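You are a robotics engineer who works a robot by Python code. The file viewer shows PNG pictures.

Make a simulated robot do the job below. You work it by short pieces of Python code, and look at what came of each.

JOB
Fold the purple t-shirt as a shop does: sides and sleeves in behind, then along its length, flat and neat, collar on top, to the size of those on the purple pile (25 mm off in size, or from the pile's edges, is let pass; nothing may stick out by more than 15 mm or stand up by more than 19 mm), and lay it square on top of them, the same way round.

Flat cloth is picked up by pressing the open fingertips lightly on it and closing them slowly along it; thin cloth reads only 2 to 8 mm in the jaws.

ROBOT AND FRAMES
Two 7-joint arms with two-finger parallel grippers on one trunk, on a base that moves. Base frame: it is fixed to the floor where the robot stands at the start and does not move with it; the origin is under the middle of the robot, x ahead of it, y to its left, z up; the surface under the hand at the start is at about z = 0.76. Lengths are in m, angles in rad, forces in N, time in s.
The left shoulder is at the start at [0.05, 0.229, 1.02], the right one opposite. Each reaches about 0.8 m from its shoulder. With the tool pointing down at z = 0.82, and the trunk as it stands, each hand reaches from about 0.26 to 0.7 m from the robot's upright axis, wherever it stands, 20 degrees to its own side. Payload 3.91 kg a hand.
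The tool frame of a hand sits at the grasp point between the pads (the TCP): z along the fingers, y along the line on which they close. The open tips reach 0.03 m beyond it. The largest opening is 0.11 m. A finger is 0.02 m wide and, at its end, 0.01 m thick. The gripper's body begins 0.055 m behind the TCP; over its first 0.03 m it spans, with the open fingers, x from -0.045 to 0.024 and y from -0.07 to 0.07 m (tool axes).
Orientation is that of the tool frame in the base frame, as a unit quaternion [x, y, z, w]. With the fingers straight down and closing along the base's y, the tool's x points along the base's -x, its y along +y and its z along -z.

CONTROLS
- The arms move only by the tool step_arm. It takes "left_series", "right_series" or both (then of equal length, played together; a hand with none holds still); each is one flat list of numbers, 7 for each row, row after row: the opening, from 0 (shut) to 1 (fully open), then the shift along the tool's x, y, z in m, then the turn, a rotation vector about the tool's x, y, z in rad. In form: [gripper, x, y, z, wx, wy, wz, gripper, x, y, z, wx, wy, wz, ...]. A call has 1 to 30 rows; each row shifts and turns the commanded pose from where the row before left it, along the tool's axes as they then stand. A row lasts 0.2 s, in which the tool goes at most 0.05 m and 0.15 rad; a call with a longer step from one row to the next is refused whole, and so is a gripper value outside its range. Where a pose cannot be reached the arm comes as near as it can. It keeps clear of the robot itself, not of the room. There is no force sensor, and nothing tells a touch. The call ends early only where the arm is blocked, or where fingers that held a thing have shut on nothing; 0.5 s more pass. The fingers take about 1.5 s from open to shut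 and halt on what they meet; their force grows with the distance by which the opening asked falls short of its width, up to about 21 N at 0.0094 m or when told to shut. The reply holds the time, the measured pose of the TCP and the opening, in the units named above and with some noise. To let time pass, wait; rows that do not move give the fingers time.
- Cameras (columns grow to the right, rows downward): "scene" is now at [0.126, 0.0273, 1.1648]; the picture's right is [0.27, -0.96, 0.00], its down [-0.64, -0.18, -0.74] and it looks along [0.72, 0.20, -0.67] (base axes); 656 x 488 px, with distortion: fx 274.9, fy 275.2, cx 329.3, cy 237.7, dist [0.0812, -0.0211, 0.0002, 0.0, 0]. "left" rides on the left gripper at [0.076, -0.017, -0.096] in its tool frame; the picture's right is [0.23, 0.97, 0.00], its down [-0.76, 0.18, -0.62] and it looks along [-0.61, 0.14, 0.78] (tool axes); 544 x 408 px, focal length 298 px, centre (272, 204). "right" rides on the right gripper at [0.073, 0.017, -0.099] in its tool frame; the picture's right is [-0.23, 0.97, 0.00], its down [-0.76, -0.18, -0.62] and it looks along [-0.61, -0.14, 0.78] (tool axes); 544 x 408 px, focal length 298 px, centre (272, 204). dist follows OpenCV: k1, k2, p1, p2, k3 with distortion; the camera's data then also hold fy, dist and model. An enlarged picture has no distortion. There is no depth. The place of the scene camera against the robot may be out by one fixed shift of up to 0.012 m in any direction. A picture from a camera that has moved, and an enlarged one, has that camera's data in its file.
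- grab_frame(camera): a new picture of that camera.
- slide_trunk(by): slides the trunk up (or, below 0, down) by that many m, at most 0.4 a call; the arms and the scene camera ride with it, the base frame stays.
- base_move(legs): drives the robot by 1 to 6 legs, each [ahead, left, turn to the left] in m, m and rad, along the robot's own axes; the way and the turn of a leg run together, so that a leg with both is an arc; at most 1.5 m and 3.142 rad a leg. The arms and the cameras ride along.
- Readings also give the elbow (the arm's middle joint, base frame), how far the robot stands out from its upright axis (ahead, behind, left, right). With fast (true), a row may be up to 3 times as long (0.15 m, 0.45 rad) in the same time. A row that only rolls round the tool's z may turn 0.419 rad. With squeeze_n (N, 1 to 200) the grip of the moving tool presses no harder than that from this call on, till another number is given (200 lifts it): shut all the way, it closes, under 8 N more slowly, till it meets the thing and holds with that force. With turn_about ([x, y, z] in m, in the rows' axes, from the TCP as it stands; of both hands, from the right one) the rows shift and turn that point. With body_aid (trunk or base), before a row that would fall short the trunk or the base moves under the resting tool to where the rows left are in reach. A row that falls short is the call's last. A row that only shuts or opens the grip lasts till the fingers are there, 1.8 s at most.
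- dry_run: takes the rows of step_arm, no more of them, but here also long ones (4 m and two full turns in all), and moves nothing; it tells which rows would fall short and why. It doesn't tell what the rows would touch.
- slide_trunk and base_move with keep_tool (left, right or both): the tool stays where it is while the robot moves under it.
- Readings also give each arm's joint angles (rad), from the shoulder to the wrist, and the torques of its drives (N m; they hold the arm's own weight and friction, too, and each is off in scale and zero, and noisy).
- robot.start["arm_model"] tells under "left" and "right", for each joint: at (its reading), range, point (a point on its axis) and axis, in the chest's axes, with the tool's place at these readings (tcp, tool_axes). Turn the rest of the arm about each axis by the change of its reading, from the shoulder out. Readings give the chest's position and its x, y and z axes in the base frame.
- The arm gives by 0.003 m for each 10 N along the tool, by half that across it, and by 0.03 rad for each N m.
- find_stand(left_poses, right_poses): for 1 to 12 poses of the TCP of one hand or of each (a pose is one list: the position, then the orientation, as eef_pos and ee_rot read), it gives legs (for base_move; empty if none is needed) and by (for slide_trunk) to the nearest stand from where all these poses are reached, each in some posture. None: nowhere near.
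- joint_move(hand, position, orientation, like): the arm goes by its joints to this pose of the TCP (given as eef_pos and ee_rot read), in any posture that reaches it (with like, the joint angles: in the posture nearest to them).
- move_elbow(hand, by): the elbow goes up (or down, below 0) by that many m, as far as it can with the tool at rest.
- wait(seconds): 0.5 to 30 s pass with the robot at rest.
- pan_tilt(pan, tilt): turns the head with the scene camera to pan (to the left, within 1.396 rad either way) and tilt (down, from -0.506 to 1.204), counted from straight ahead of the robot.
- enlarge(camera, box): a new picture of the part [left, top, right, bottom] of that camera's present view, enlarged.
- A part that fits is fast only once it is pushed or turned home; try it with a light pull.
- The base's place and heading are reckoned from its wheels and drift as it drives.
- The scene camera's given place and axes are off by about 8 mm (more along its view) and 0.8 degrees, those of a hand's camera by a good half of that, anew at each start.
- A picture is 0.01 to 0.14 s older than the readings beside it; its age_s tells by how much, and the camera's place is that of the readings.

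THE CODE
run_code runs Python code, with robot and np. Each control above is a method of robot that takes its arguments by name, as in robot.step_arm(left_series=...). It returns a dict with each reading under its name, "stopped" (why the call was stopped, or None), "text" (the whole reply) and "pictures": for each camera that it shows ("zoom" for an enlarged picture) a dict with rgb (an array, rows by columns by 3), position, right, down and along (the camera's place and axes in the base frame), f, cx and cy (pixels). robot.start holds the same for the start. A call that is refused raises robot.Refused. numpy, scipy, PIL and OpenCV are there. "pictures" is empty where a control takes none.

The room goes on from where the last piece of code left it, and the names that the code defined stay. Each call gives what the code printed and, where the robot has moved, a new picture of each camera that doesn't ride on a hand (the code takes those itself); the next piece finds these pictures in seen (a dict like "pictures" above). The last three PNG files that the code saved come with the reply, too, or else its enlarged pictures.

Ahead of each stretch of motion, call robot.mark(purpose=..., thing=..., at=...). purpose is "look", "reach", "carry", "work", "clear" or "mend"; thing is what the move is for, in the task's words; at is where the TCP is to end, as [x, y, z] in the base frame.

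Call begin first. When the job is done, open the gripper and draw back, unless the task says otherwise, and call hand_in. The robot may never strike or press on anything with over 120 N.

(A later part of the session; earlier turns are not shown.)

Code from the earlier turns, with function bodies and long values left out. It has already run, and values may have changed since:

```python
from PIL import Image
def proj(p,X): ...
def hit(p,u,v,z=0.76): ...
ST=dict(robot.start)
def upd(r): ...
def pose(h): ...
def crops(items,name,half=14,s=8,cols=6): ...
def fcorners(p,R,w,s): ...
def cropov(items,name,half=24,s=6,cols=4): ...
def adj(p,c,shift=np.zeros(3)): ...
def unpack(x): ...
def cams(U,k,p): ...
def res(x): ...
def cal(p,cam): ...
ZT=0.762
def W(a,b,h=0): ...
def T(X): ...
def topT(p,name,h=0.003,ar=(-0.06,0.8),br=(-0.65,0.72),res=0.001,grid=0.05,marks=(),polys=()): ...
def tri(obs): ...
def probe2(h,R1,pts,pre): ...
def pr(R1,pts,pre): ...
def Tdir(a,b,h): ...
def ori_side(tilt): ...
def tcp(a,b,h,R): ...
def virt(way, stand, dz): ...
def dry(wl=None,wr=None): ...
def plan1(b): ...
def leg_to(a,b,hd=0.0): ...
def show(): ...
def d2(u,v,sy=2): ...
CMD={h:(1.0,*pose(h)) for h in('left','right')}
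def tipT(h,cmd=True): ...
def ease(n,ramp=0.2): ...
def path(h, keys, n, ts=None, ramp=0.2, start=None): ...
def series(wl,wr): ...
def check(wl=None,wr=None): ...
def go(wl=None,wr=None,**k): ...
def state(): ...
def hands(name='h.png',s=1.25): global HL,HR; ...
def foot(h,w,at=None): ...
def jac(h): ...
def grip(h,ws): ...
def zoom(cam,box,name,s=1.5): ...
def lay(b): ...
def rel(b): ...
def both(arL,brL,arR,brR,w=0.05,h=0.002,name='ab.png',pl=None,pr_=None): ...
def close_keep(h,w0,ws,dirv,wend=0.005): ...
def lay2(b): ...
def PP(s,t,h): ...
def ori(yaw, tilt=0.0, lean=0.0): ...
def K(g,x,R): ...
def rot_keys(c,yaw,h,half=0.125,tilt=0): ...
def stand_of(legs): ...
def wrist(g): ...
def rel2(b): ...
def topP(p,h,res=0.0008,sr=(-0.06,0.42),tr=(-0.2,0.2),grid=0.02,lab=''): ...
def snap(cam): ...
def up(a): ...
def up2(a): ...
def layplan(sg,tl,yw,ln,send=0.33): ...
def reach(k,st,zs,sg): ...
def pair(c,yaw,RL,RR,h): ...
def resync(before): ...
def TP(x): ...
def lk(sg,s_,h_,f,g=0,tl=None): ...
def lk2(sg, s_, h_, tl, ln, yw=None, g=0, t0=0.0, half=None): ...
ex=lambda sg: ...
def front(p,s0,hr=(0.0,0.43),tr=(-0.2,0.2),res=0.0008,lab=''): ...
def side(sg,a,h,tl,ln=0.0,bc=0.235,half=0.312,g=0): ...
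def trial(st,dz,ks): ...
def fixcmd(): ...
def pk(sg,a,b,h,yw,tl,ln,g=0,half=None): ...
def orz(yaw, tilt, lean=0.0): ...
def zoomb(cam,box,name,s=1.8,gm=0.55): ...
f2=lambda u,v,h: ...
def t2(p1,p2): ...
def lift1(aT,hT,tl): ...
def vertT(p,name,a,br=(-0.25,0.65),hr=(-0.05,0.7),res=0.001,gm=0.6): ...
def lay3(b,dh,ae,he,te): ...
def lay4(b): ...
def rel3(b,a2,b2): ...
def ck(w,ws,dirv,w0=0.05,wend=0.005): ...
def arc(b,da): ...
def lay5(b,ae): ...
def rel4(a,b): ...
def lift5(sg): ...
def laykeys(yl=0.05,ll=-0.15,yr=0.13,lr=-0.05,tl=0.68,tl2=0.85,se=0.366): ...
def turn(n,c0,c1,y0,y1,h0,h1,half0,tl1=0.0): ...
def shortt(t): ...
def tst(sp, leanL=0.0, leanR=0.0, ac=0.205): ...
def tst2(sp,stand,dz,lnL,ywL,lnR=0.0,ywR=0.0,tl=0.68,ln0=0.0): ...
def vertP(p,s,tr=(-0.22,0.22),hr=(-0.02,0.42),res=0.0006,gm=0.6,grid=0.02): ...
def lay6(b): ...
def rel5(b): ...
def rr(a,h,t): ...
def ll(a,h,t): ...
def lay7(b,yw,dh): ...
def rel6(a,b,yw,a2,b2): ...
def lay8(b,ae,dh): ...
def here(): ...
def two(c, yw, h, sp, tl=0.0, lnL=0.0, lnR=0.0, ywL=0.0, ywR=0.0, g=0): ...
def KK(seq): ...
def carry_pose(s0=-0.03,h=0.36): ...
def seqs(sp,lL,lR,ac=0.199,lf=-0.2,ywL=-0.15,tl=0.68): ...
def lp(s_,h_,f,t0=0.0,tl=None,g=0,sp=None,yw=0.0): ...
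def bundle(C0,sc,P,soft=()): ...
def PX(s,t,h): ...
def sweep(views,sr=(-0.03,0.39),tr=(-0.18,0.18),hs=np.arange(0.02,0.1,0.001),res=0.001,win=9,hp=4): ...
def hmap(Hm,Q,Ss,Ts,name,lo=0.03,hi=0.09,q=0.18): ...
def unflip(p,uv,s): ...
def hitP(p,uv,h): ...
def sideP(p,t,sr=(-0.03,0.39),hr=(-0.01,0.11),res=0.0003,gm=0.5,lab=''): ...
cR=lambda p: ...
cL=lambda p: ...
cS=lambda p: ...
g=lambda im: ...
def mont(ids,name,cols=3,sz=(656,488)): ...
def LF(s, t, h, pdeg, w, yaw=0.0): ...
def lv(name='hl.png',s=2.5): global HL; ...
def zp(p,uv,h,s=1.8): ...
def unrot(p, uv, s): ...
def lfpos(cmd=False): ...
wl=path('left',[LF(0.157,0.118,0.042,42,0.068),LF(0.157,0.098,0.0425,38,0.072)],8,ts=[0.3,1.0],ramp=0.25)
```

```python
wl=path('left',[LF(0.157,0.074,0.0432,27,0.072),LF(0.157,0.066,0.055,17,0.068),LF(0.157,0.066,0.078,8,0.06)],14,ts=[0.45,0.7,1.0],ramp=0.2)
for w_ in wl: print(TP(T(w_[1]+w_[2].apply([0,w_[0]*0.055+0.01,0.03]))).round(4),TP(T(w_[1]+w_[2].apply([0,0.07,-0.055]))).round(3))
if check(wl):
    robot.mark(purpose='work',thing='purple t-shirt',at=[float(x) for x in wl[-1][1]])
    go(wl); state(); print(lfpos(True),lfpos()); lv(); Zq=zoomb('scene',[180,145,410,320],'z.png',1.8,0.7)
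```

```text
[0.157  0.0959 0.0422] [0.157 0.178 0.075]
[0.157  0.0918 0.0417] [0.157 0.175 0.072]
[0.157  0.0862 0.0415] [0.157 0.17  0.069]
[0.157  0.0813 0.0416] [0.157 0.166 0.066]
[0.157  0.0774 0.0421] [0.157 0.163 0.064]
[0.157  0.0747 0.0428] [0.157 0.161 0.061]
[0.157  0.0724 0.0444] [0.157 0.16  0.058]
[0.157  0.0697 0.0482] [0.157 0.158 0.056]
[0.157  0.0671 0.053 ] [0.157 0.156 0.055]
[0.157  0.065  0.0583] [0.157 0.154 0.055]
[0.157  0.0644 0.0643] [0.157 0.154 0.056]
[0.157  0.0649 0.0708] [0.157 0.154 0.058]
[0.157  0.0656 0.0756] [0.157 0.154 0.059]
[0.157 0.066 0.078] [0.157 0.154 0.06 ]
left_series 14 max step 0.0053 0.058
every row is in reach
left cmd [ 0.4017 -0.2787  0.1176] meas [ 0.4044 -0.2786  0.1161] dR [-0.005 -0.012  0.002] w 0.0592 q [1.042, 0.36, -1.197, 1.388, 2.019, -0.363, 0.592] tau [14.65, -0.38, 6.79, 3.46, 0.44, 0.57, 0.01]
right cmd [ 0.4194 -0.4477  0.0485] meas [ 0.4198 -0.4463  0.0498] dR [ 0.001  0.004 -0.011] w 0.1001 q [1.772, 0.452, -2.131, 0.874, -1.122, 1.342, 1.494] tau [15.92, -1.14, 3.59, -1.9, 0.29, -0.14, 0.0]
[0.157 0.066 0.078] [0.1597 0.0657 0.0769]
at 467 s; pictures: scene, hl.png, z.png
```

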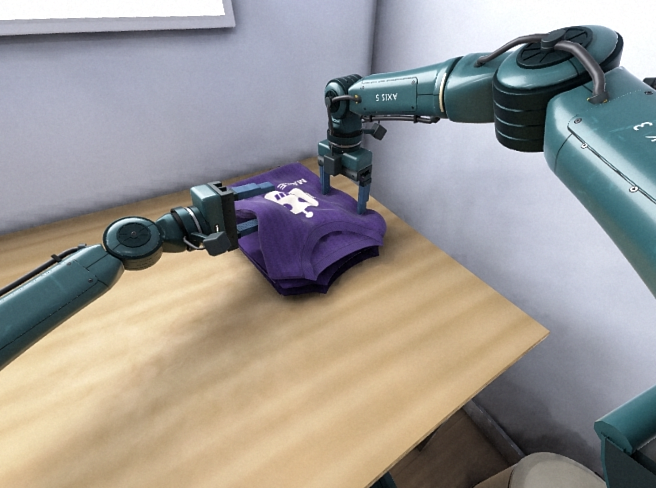

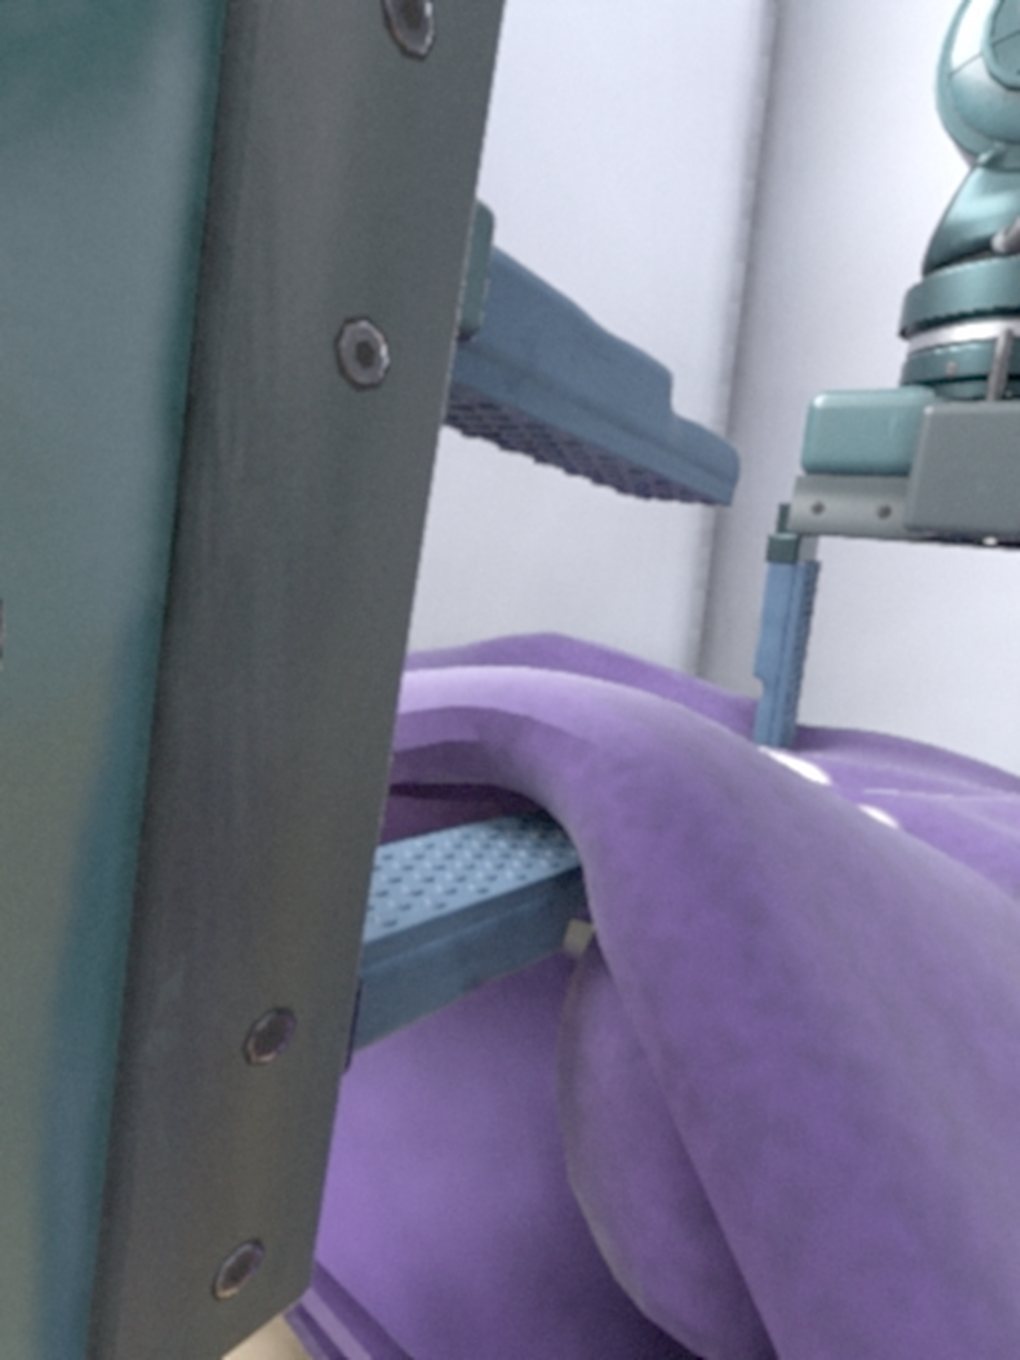

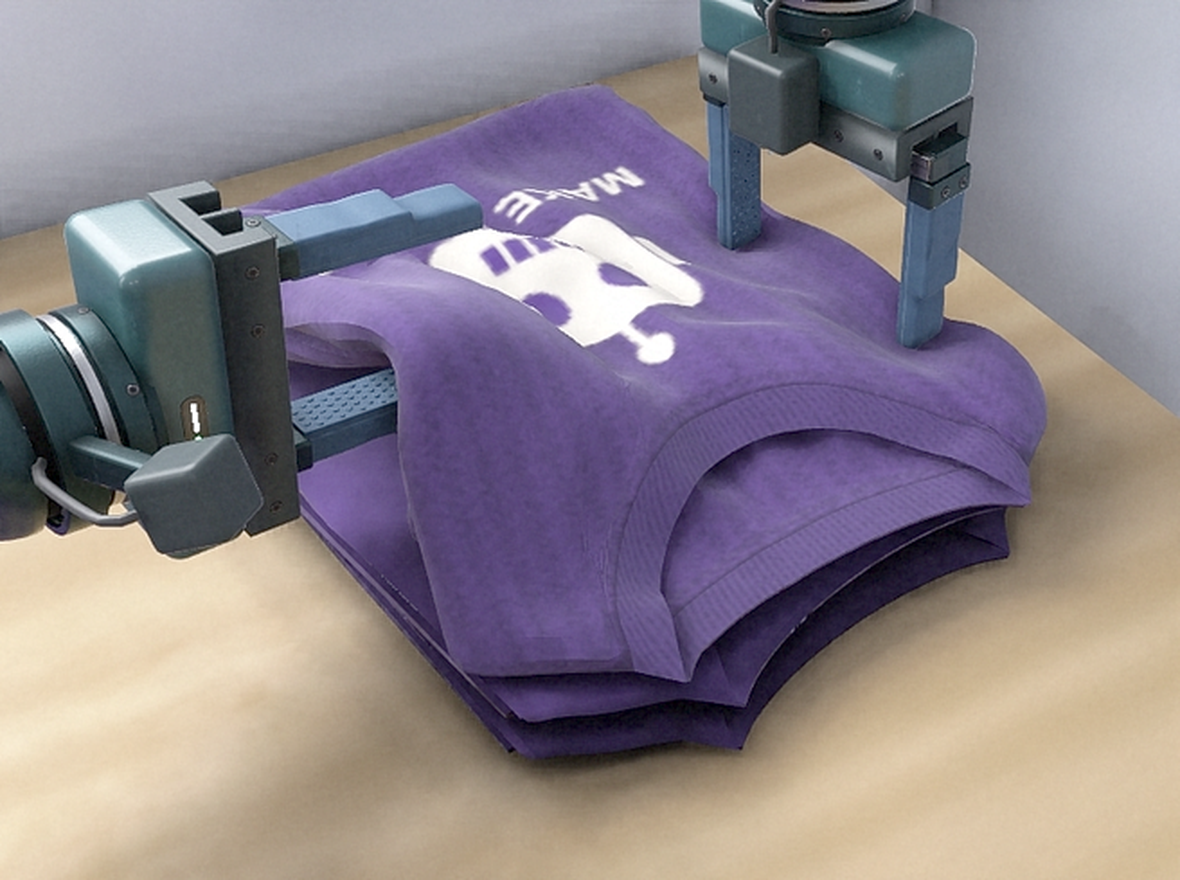

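```python
def lz(box,name='zl3.png',s=2.4,gm=0.5):
    z=robot.enlarge(camera='left',box=box)['pictures']['zoom']
    im=np.rot90((255*(z['rgb']/255.)**gm).astype(np.uint8),-1); Image.fromarray(np.ascontiguousarray(im)).resize((int(im.shape[1]*s),int(im.shape[0]*s)),Image.LANCZOS).save(name); return z
zl=lz([270,60,544,290])
zs=zoomb('scene',[220,185,320,300],'zs.png',2.0,0.55)
C2=cL(zl); print(zl['rgb'].shape,TP(T(C2['position'])))
```

```text
(408, 544, 3) [0.09039925 0.18238141 0.14391137]
at 467 s; pictures: zl3.png, zs.png
```

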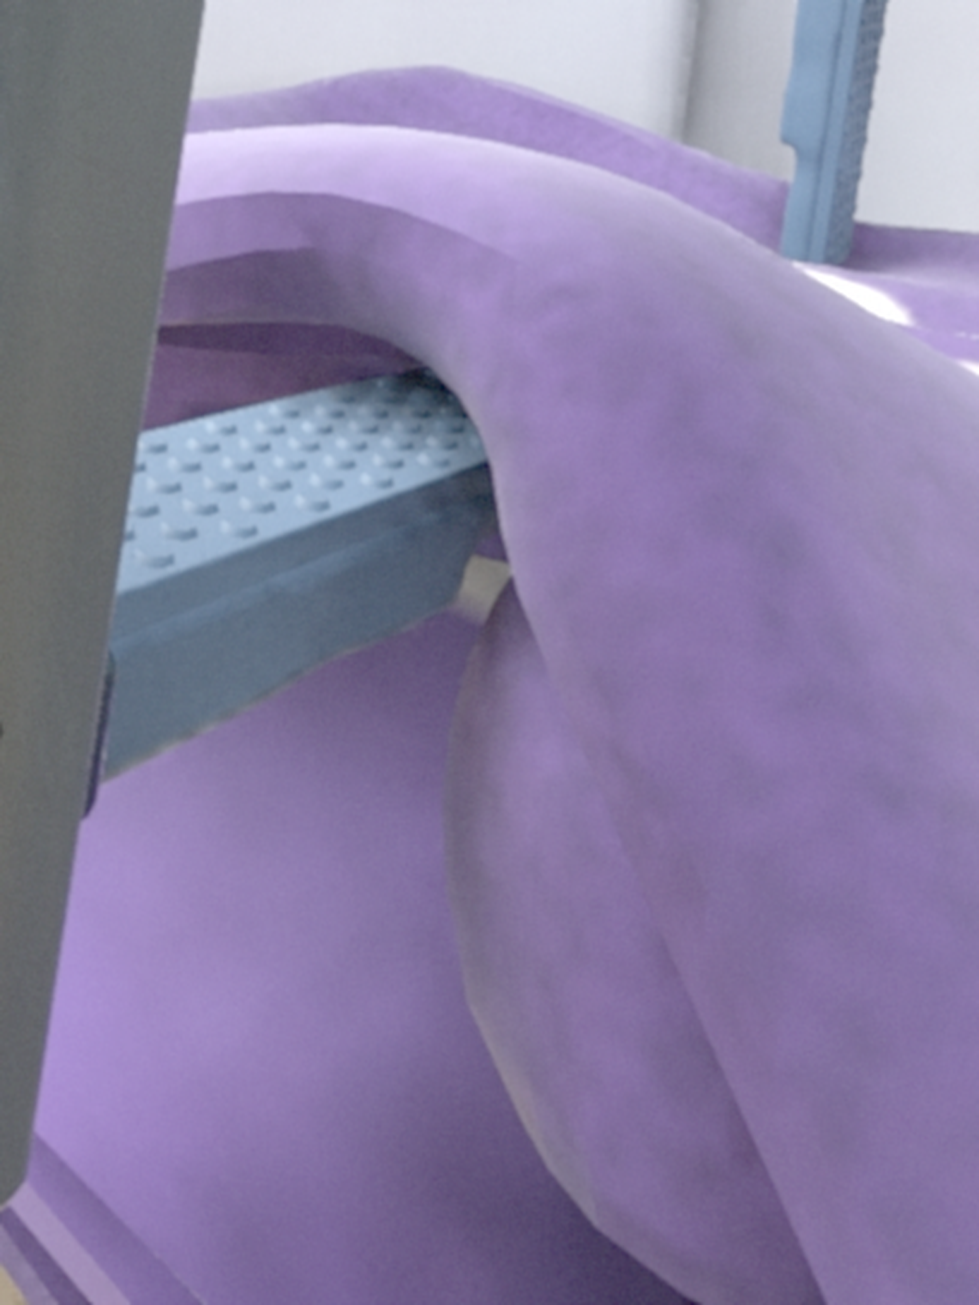

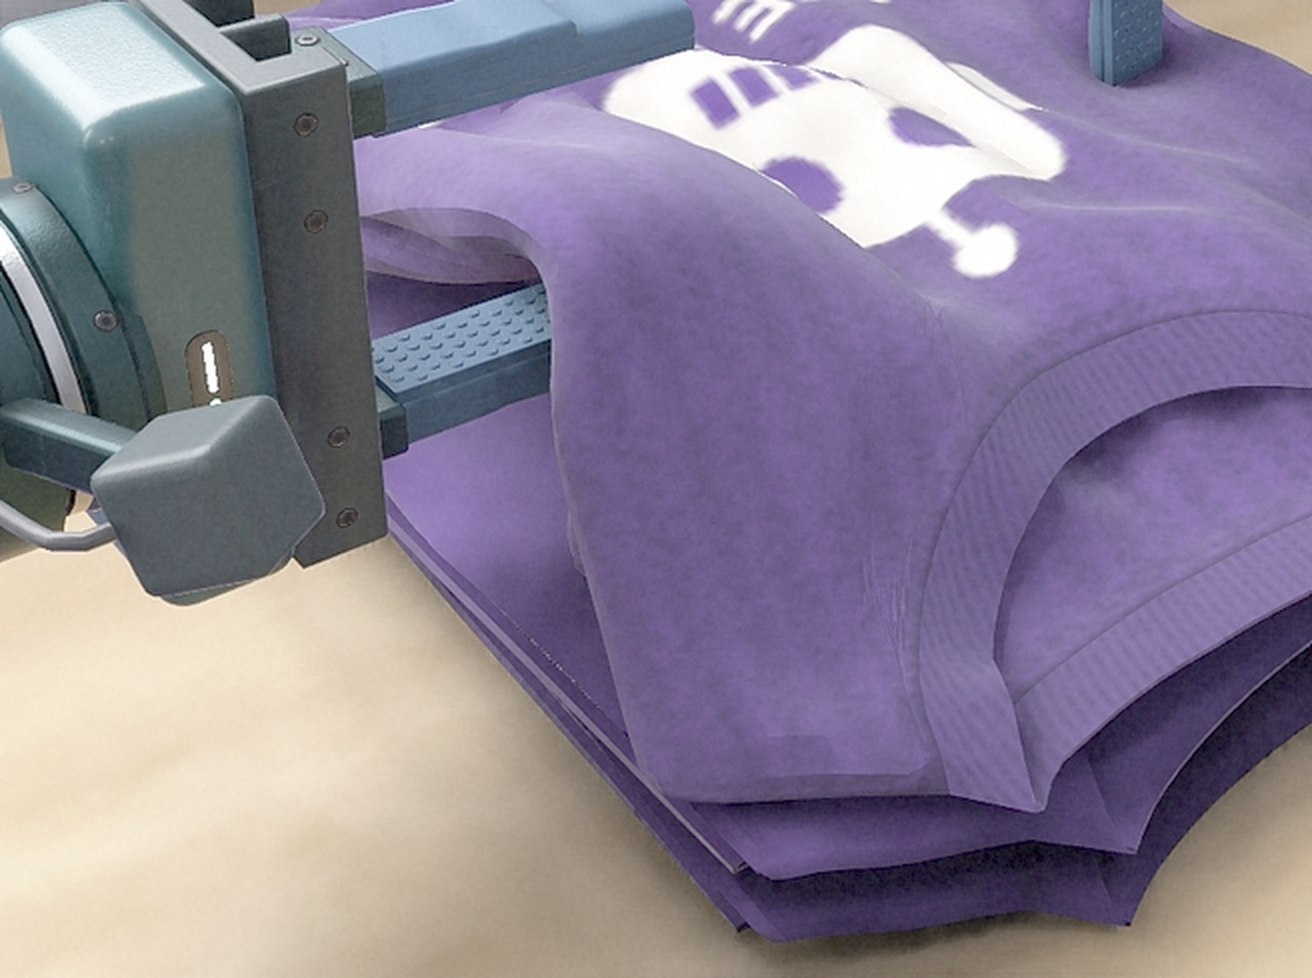

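```python
for n,uv in dict(a=(510,580),b=(460,680),c=(445,820),d=(470,1000),e=(530,1130),f=(595,1225),g=(700,1300),ce=(490,450),ce2=(545,660),ce3=(700,1000),ce4=(830,1300)).items(): print(n,[hitP(C2,unrot(zl,uv,2.4),h).round(3) for h in(0.042,0.055,0.07,0.085)])
for n,uv in dict(lobe=(572,520),lobe2=(584,577),ce=(550,330),ce2=(552,450),ce3=(600,640),sh=(660,798),tipL=(1040,808)).items(): print(n,[zp(zs,uv,h,2.0).round(3) for h in(0.042,0.055,0.07,0.085)])
```

```text
a [array([0.172, 0.047, 0.042]), array([0.161, 0.064, 0.055]), array([0.149, 0.084, 0.07 ]), array([0.137, 0.104, 0.085])]
b [array([0.164, 0.069, 0.042]), array([0.154, 0.083, 0.055]), array([0.144, 0.1  , 0.07 ]), array([0.133, 0.117, 0.085])]
c [array([0.151, 0.088, 0.042]), array([0.144, 0.1  , 0.055]), array([0.135, 0.114, 0.07 ]), array([0.126, 0.128, 0.085])]
d [array([0.137, 0.103, 0.042]), array([0.131, 0.113, 0.055]), array([0.124, 0.125, 0.07 ]), array([0.117, 0.137, 0.085])]
e [array([0.126, 0.109, 0.042]), array([0.122, 0.119, 0.055]), array([0.117, 0.129, 0.07 ]), array([0.111, 0.14 , 0.085])]
f [array([0.119, 0.112, 0.042]), array([0.115, 0.121, 0.055]), array([0.111, 0.131, 0.07 ]), array([0.107, 0.142, 0.085])]
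g [array([0.111, 0.111, 0.042]), array([0.108, 0.12 , 0.055]), array([0.105, 0.131, 0.07 ]), array([0.102, 0.141, 0.085])]
ce [array([0.196, 0.018, 0.042]), array([0.182, 0.039, 0.055]), array([0.167, 0.063, 0.07 ]), array([0.151, 0.087, 0.085])]
ce2 [array([0.159, 0.058, 0.042]), array([0.15 , 0.074, 0.055]), array([0.14 , 0.092, 0.07 ]), array([0.13 , 0.11 , 0.085])]
ce3 [array([0.122, 0.088, 0.042]), array([0.118, 0.1  , 0.055]), array([0.113, 0.114, 0.07 ]), array([0.109, 0.128, 0.085])]
ce4 [array([0.104, 0.104, 0.042]), array([0.102, 0.114, 0.055]), array([0.1  , 0.126, 0.07 ]), array([0.098, 0.137, 0.085])]
lobe [array([0.145, 0.106, 0.042]), array([0.132, 0.112, 0.055]), array([0.116, 0.119, 0.07 ]), array([0.101, 0.125, 0.085])]
lobe2 [array([0.127, 0.114, 0.042]), array([0.114, 0.12 , 0.055]), array([0.1  , 0.126, 0.07 ]), array([0.085, 0.132, 0.085])]
ce [array([0.209, 0.073, 0.042]), array([0.193, 0.08 , 0.055]), array([0.175, 0.088, 0.07 ]), array([0.157, 0.096, 0.085])]
ce2 [array([0.169, 0.097, 0.042]), array([0.155, 0.103, 0.055]), array([0.139, 0.11 , 0.07 ]), array([0.122, 0.117, 0.085])]
ce3 [array([0.108, 0.122, 0.042]), array([0.096, 0.127, 0.055]), array([0.082, 0.133, 0.07 ]), array([0.068, 0.139, 0.085])]
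sh [array([0.062, 0.137, 0.042]), array([0.051, 0.142, 0.055]), array([0.039, 0.147, 0.07 ]), array([0.027, 0.153, 0.085])]
tipL [array([0.008, 0.081, 0.042]), array([-0.001,  0.088,  0.055]), array([-0.011,  0.096,  0.07 ]), array([-0.021,  0.103,  0.085])]
at 467 s; pictures: none, as the robot has not moved
```

```python
state(); print(lfpos(True),lfpos())
wl=path('left',[LF(0.135,0.064,0.069,10,0.06),LF(0.108,0.066,0.059,13,0.06)],10,ramp=0.25)
if check(wl):
    robot.mark(purpose='work',thing='purple t-shirt',at=[float(x) for x in wl[-1][1]])
    go(wl); state(); print(lfpos(True),lfpos()); lv(); Zq=zoomb('scene',[180,145,410,320],'z.png',1.8,0.7)
```

```text
left cmd [ 0.4017 -0.2787  0.1176] meas [ 0.4044 -0.2786  0.1161] dR [-0.005 -0.012  0.002] w 0.0592 q [1.042, 0.36, -1.197, 1.388, 2.019, -0.363, 0.592] tau [14.65, -0.38, 6.79, 3.46, 0.44, 0.57, 0.01]
right cmd [ 0.4194 -0.4477  0.0485] meas [ 0.4198 -0.4463  0.0498] dR [ 0.001  0.004 -0.011] w 0.1001 q [1.772, 0.452, -2.131, 0.874, -1.122, 1.342, 1.494] tau [15.92, -1.14, 3.59, -1.9, 0.29, -0.14, 0.0]
[0.157 0.066 0.078] [0.1597 0.0657 0.0769]
left_series 10 max step 0.0065 0.012
every row is in reach
left cmd [ 0.3546 -0.2925  0.098 ] meas [ 0.3575 -0.2926  0.0957] dR [ 0.003 -0.01   0.006] w 0.0589 q [1.267, 0.412, -1.597, 1.553, 1.888, -0.089, 0.956] tau [13.46, 0.18, 7.42, 1.96, 0.25, 0.57, -0.03]
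right cmd [ 0.4194 -0.4477  0.0485] meas [ 0.4197 -0.4463  0.0498] dR [ 0.001  0.004 -0.014] w 0.1001 q [1.772, 0.452, -2.131, 0.874, -1.124, 1.342, 1.494] tau [16.03, -1.38, 3.53, -1.63, 0.33, -0.11, 0.03]
[0.108 0.066 0.059] [0.1111 0.065  0.0573]
at 470 s; pictures: scene, hl.png, z.png
```

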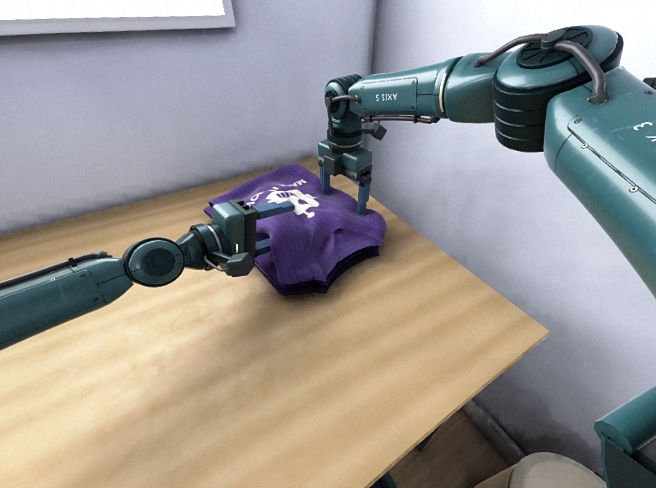

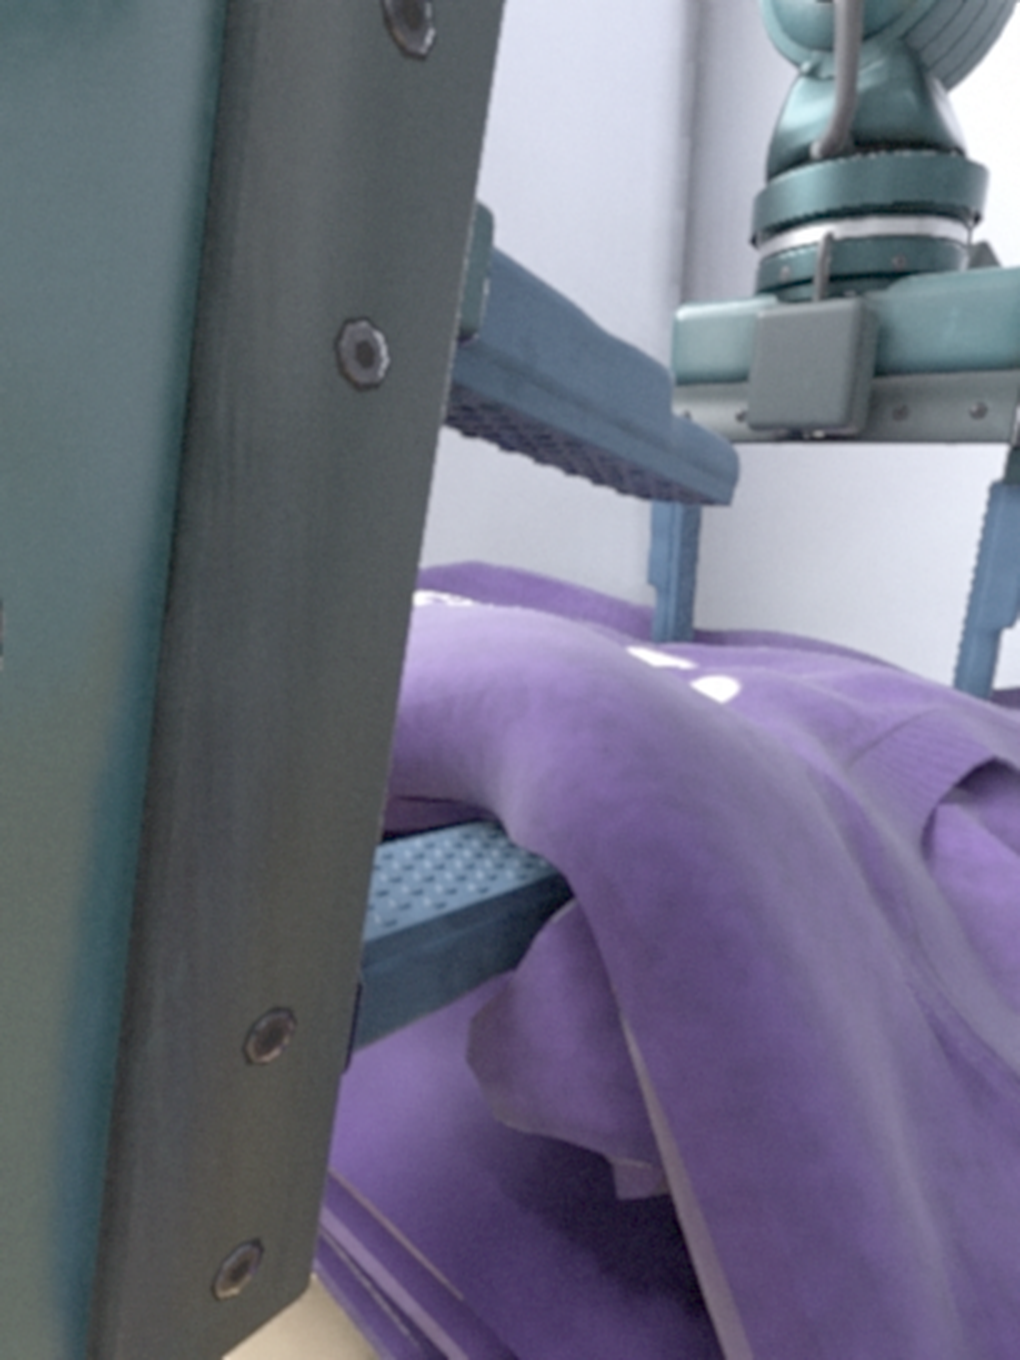

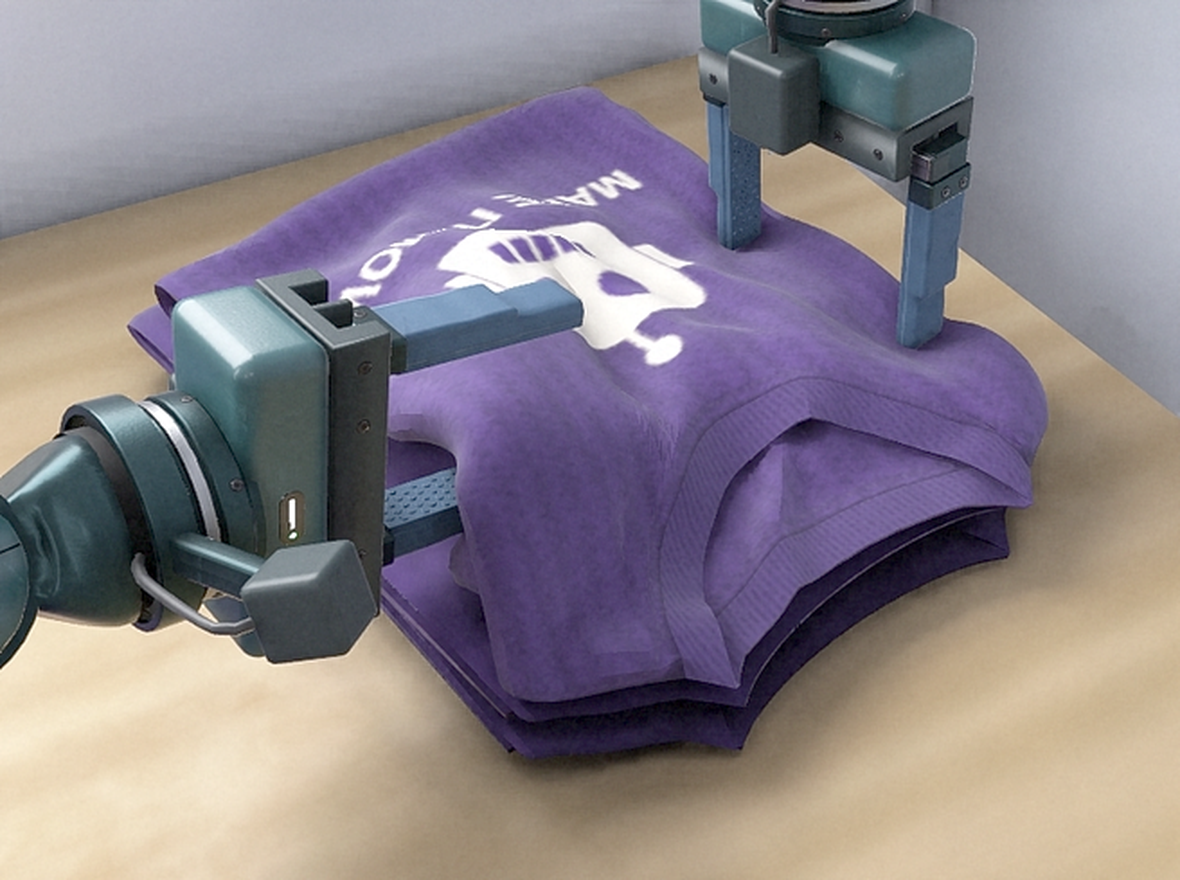

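```python
Image.fromarray(np.hstack([g(topP(cS(Zq),h,res=0.0006,lab=f'h={h}')) for h in (0.05,0.065)])).save('t3.png')
wl=path('left',[LF(0.122,0.084,0.059,13,0.06),LF(0.150,0.102,0.056,15,0.06)],11,ramp=0.25)
if check(wl):
    robot.mark(purpose='work',thing='purple t-shirt',at=[float(x) for x in wl[-1][1]])
    go(wl); state(); print(lfpos(True),lfpos()); lv(); Zq=zoomb('scene',[180,145,410,320],'z.png',1.8,0.7)
```

```text
left_series 11 max step 0.0067 0.006
every row is in reach
left cmd [ 0.3882 -0.2497  0.0946] meas [ 0.3911 -0.2495  0.0928] dR [ 0.003 -0.006  0.003] w 0.0592 q [1.129, 0.476, -1.353, 1.491, 1.981, -0.335, 0.73] tau [14.24, 0.42, 7.26, 2.48, 0.34, 0.64, -0.03]
right cmd [ 0.4194 -0.4477  0.0485] meas [ 0.4197 -0.4464  0.0498] dR [ 0.001  0.004 -0.011] w 0.1001 q [1.772, 0.454, -2.131, 0.874, -1.124, 1.342, 1.494] tau [15.88, -1.52, 3.43, -1.6, 0.32, -0.14, 0.07]
[0.15  0.102 0.056] [0.153  0.1013 0.0545]
at 473 s; pictures: scene, t3.png, hl.png, z.png
```

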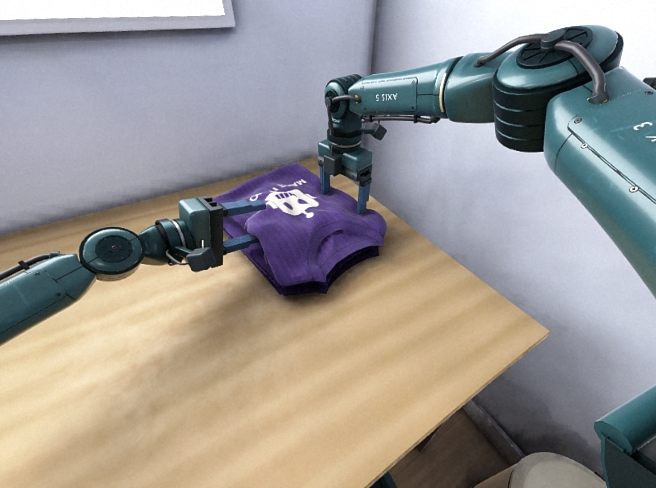

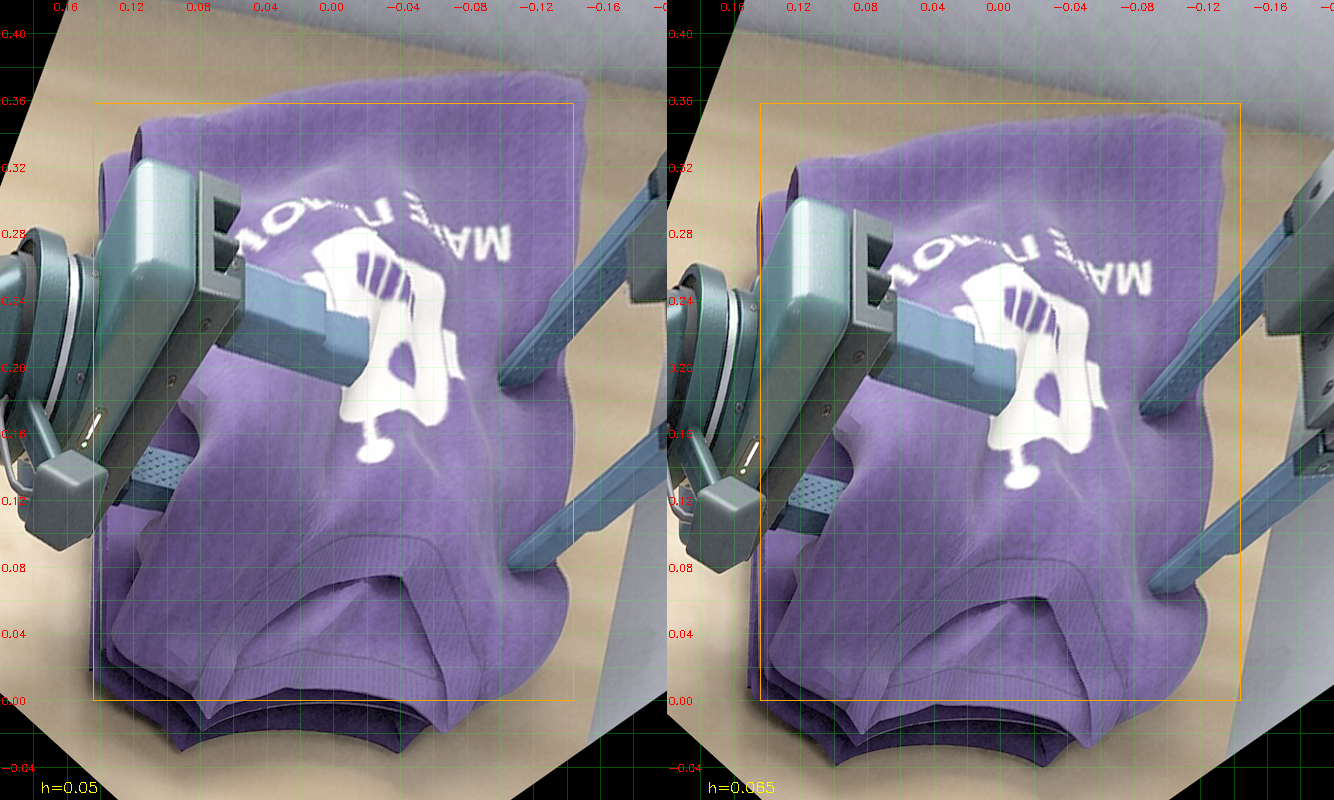

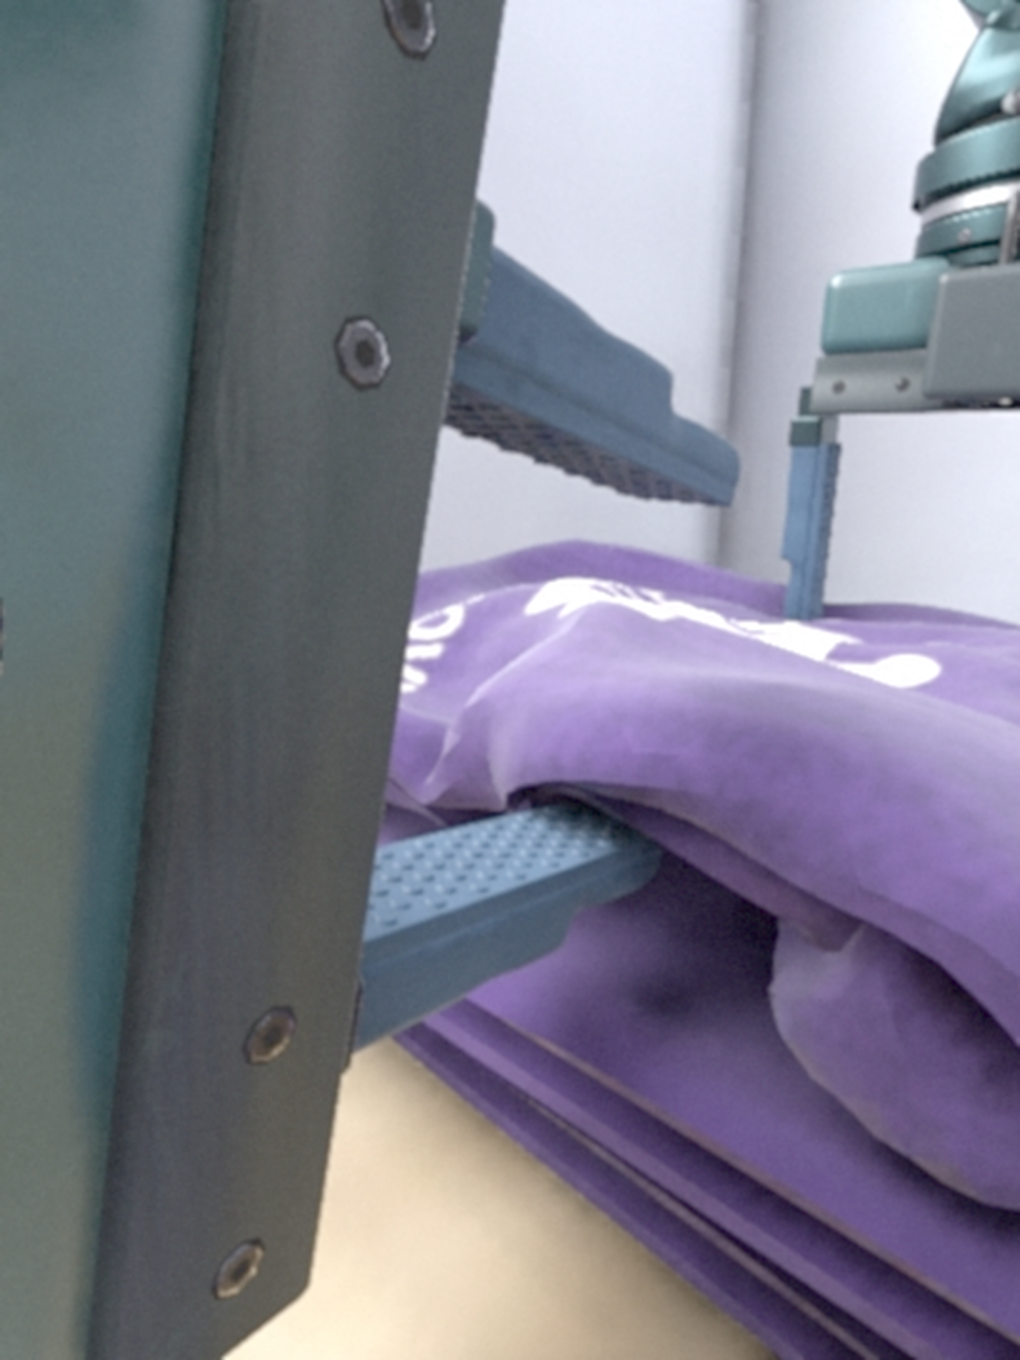

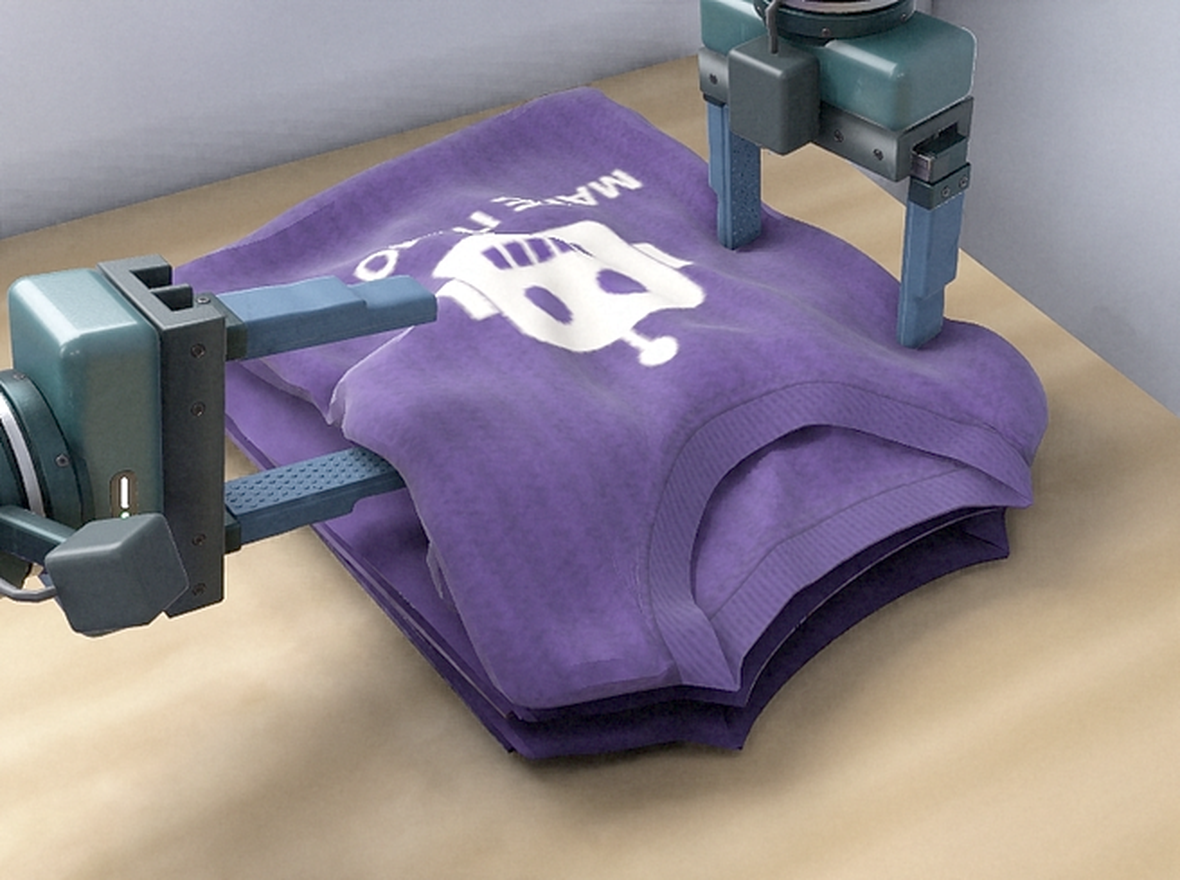

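```python
zs=zoomb('scene',[240,215,310,300],'zs.png',2.0,0.5)
Image.fromarray(np.hstack([g(topP(cS(Zq),h,res=0.0006,lab=f'h={h}')) for h in (0.045,0.062)])).save('t3.png')
zl=lz([330,0,544,200])
C2=cL(zl)
```

```text
at 473 s; pictures: zs.png, t3.png, zl3.png
```

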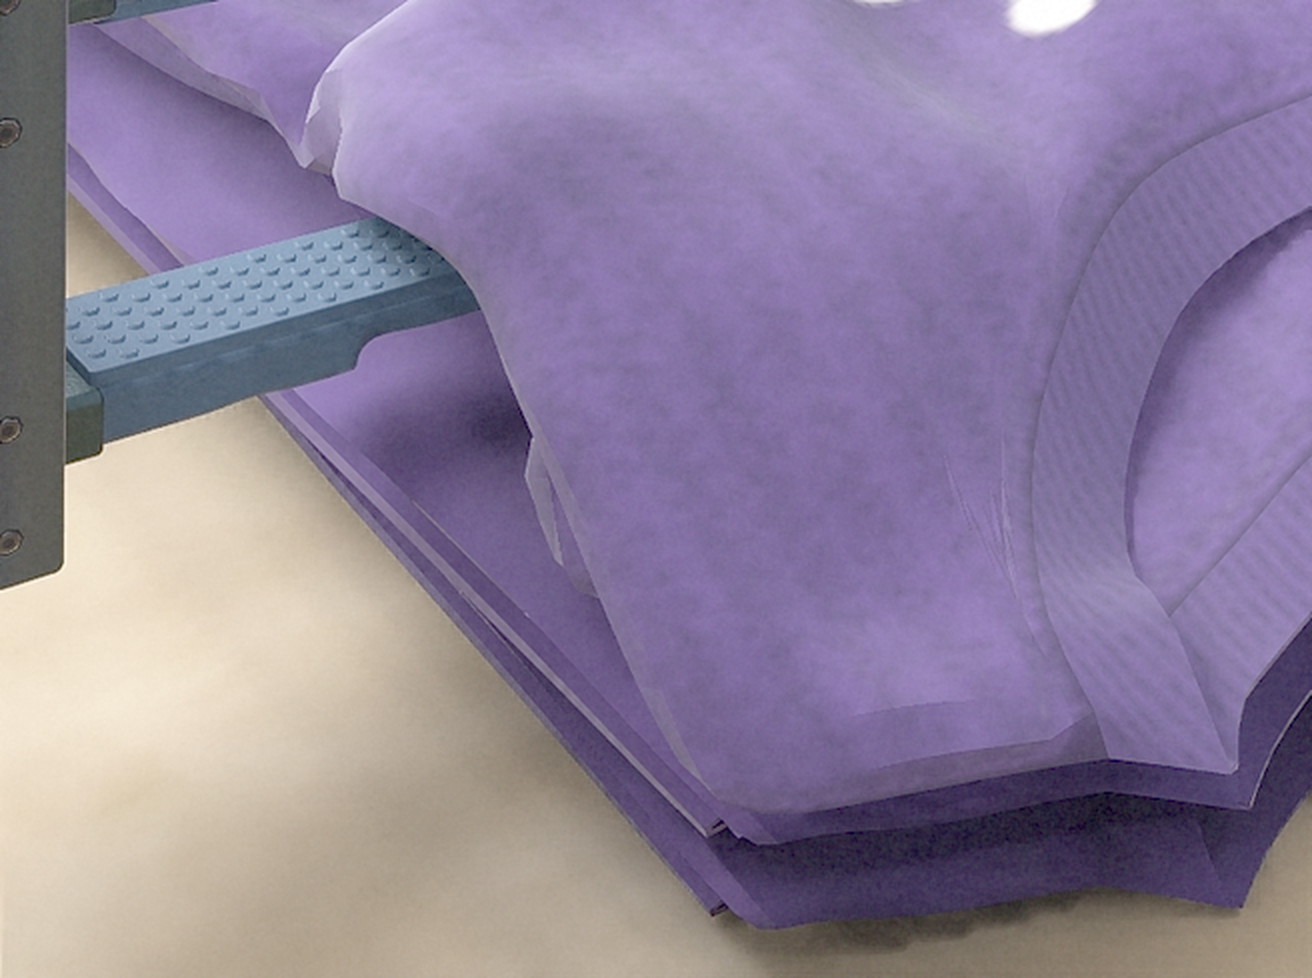

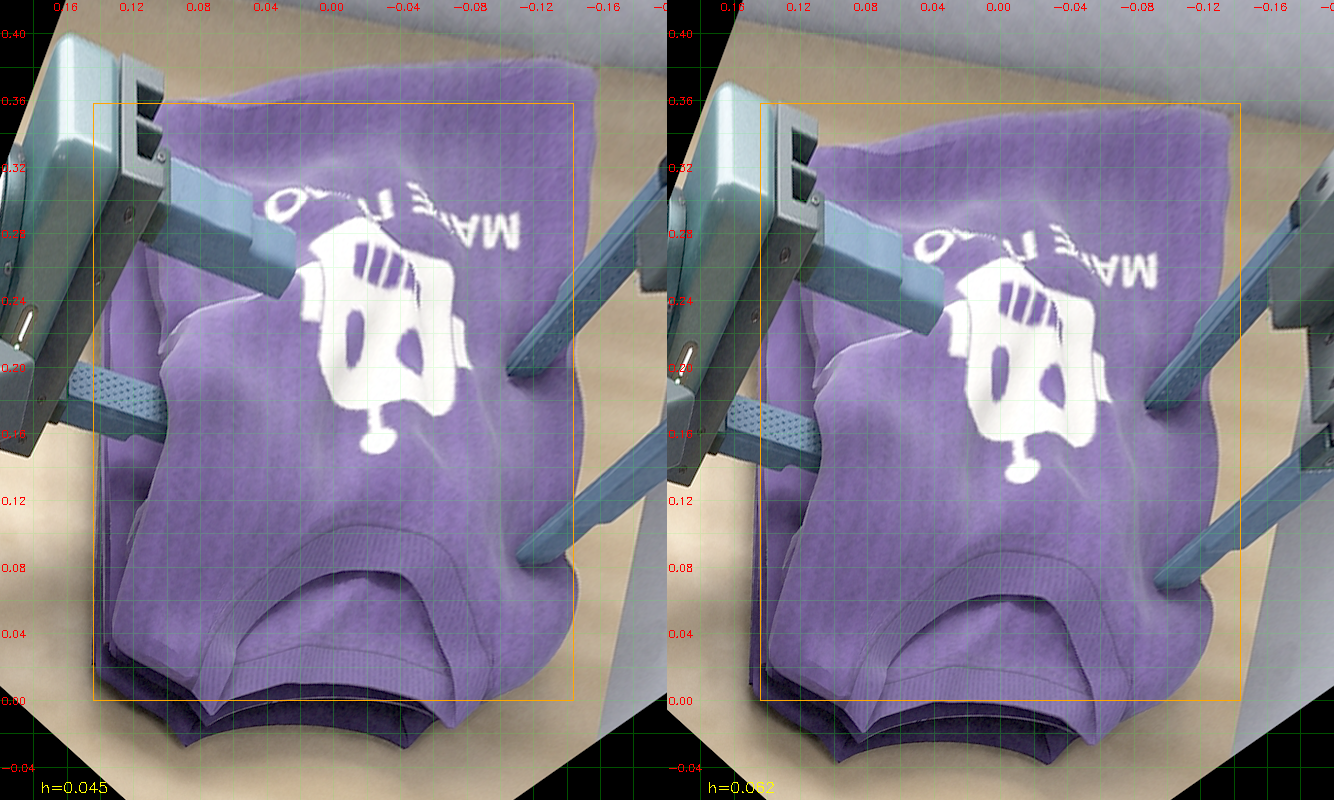

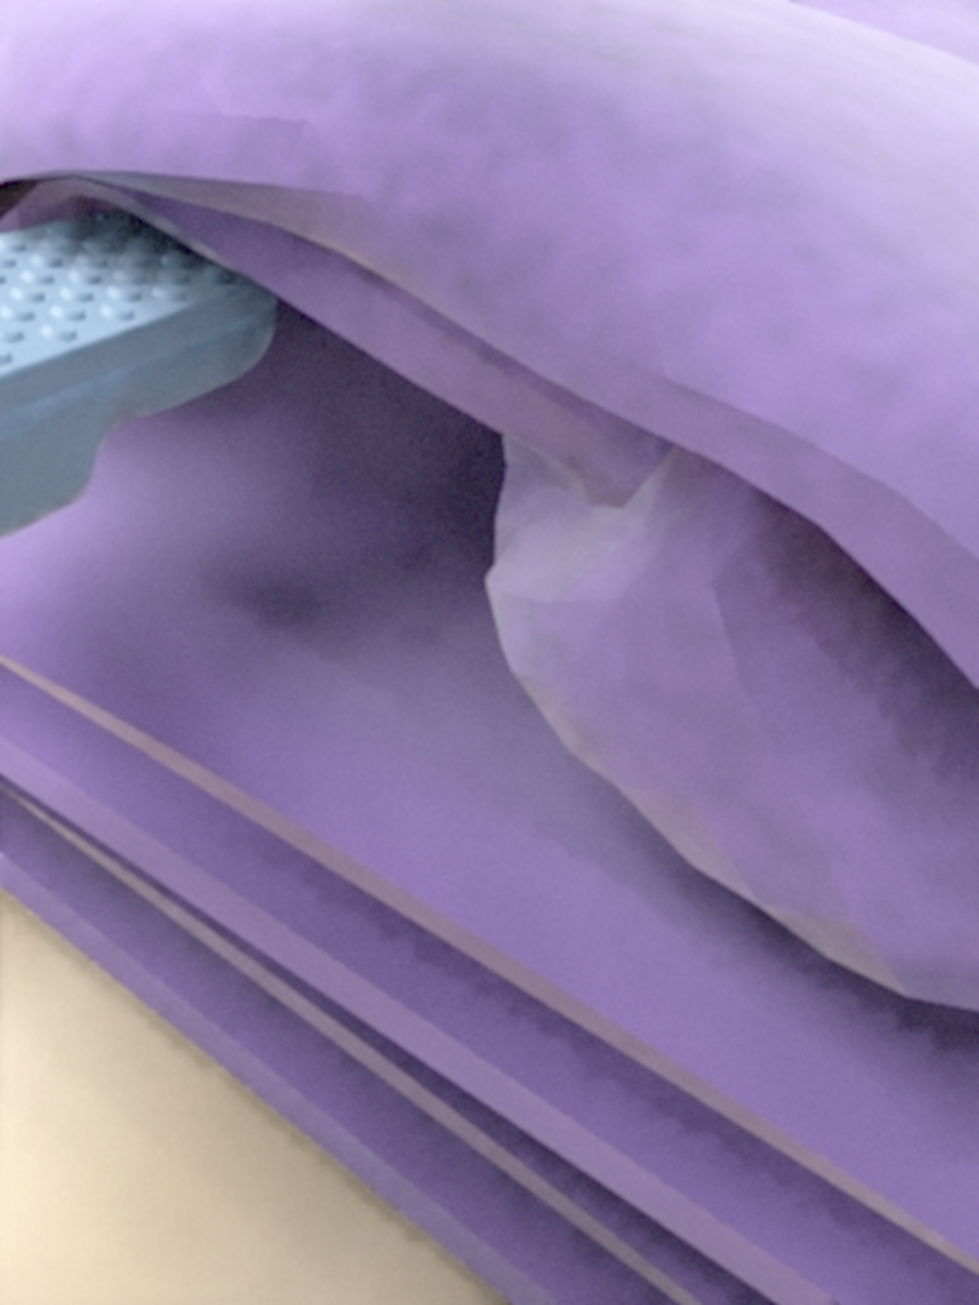

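```python
CS=cS(zs)
def sc(uv,s): return np.array([(uv[0]+0.5)/s-0.5,(uv[1]+0.5)/s-0.5])
def curve_match(Ca,ptsa,Cb,polyb,hs=np.arange(0.03,0.09,0.0005)):
    poly=np.vstack([np.linspace(a,b,40) for a,b in zip(polyb,polyb[1:])])
    for uv in ptsa:
        X=np.array([hit(Ca,uv[0],uv[1],ZT+h) for h in hs]); q=proj(Cb,X); d=np.linalg.norm(q[:,None]-poly[None],axis=2).min(1); i=d.argmin()
        print(TP(T(X[i])).round(4),'miss px',d[i].round(1))
curve_match(C2,[unrot(zl,u,2.4) for u in [(505,440),(487,580),(512,670),(570,745),(690,862),(800,935),(900,992)]],CS,[sc(u,2.0) for u in [(533,437),(526,475),(545,535),(560,565),(580,592),(597,597)]])
print('finger check'); p_,R_=pose('left'); w=ST['left_gripper_width']
for q in [(0.01,w/2,0.03),(0.01,w/2+0.015,0.01)]:
    X=p_+R_.apply(q); print(TP(T(X)).round(4),((proj(CS,X)+0.5)*2).round())
print('collar edge')
curve_match(C2,[unrot(zl,u,2.4) for u in [(150,172),(340,250),(500,355),(670,443),(820,525),(970,680)]],CS,[sc(u,2.0) for u in [(340,195),(420,240),(475,290),(530,410),(590,570),(640,700),(700,790)]])
```

```text
[0.1148 0.1135 0.063 ] miss px 28.4
[0.1142 0.115  0.051 ] miss px 0.4
[0.1101 0.1193 0.048 ] miss px 0.5
[0.1049 0.1208 0.0455] miss px 0.5
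[0.0956 0.1236 0.044 ] miss px 0.1
[0.0886 0.1249 0.0445] miss px 0.5
[0.083  0.1249 0.0445] miss px 4.4
finger check
[0.1429 0.0987 0.0642] [512. 248.]
[0.1429 0.1219 0.0548] [399. 353.]
collar edge
[0.1467 0.1156 0.076 ] miss px 0.2
[0.1296 0.1136 0.074 ] miss px 0.7
[0.1151 0.1164 0.072 ] miss px 0.9
[0.1022 0.1203 0.073 ] miss px 0.8
[0.0928 0.1233 0.0735] miss px 0.4
[0.084  0.126  0.0695] miss px 0.5
at 473 s; pictures: none, as the robot has not moved
```

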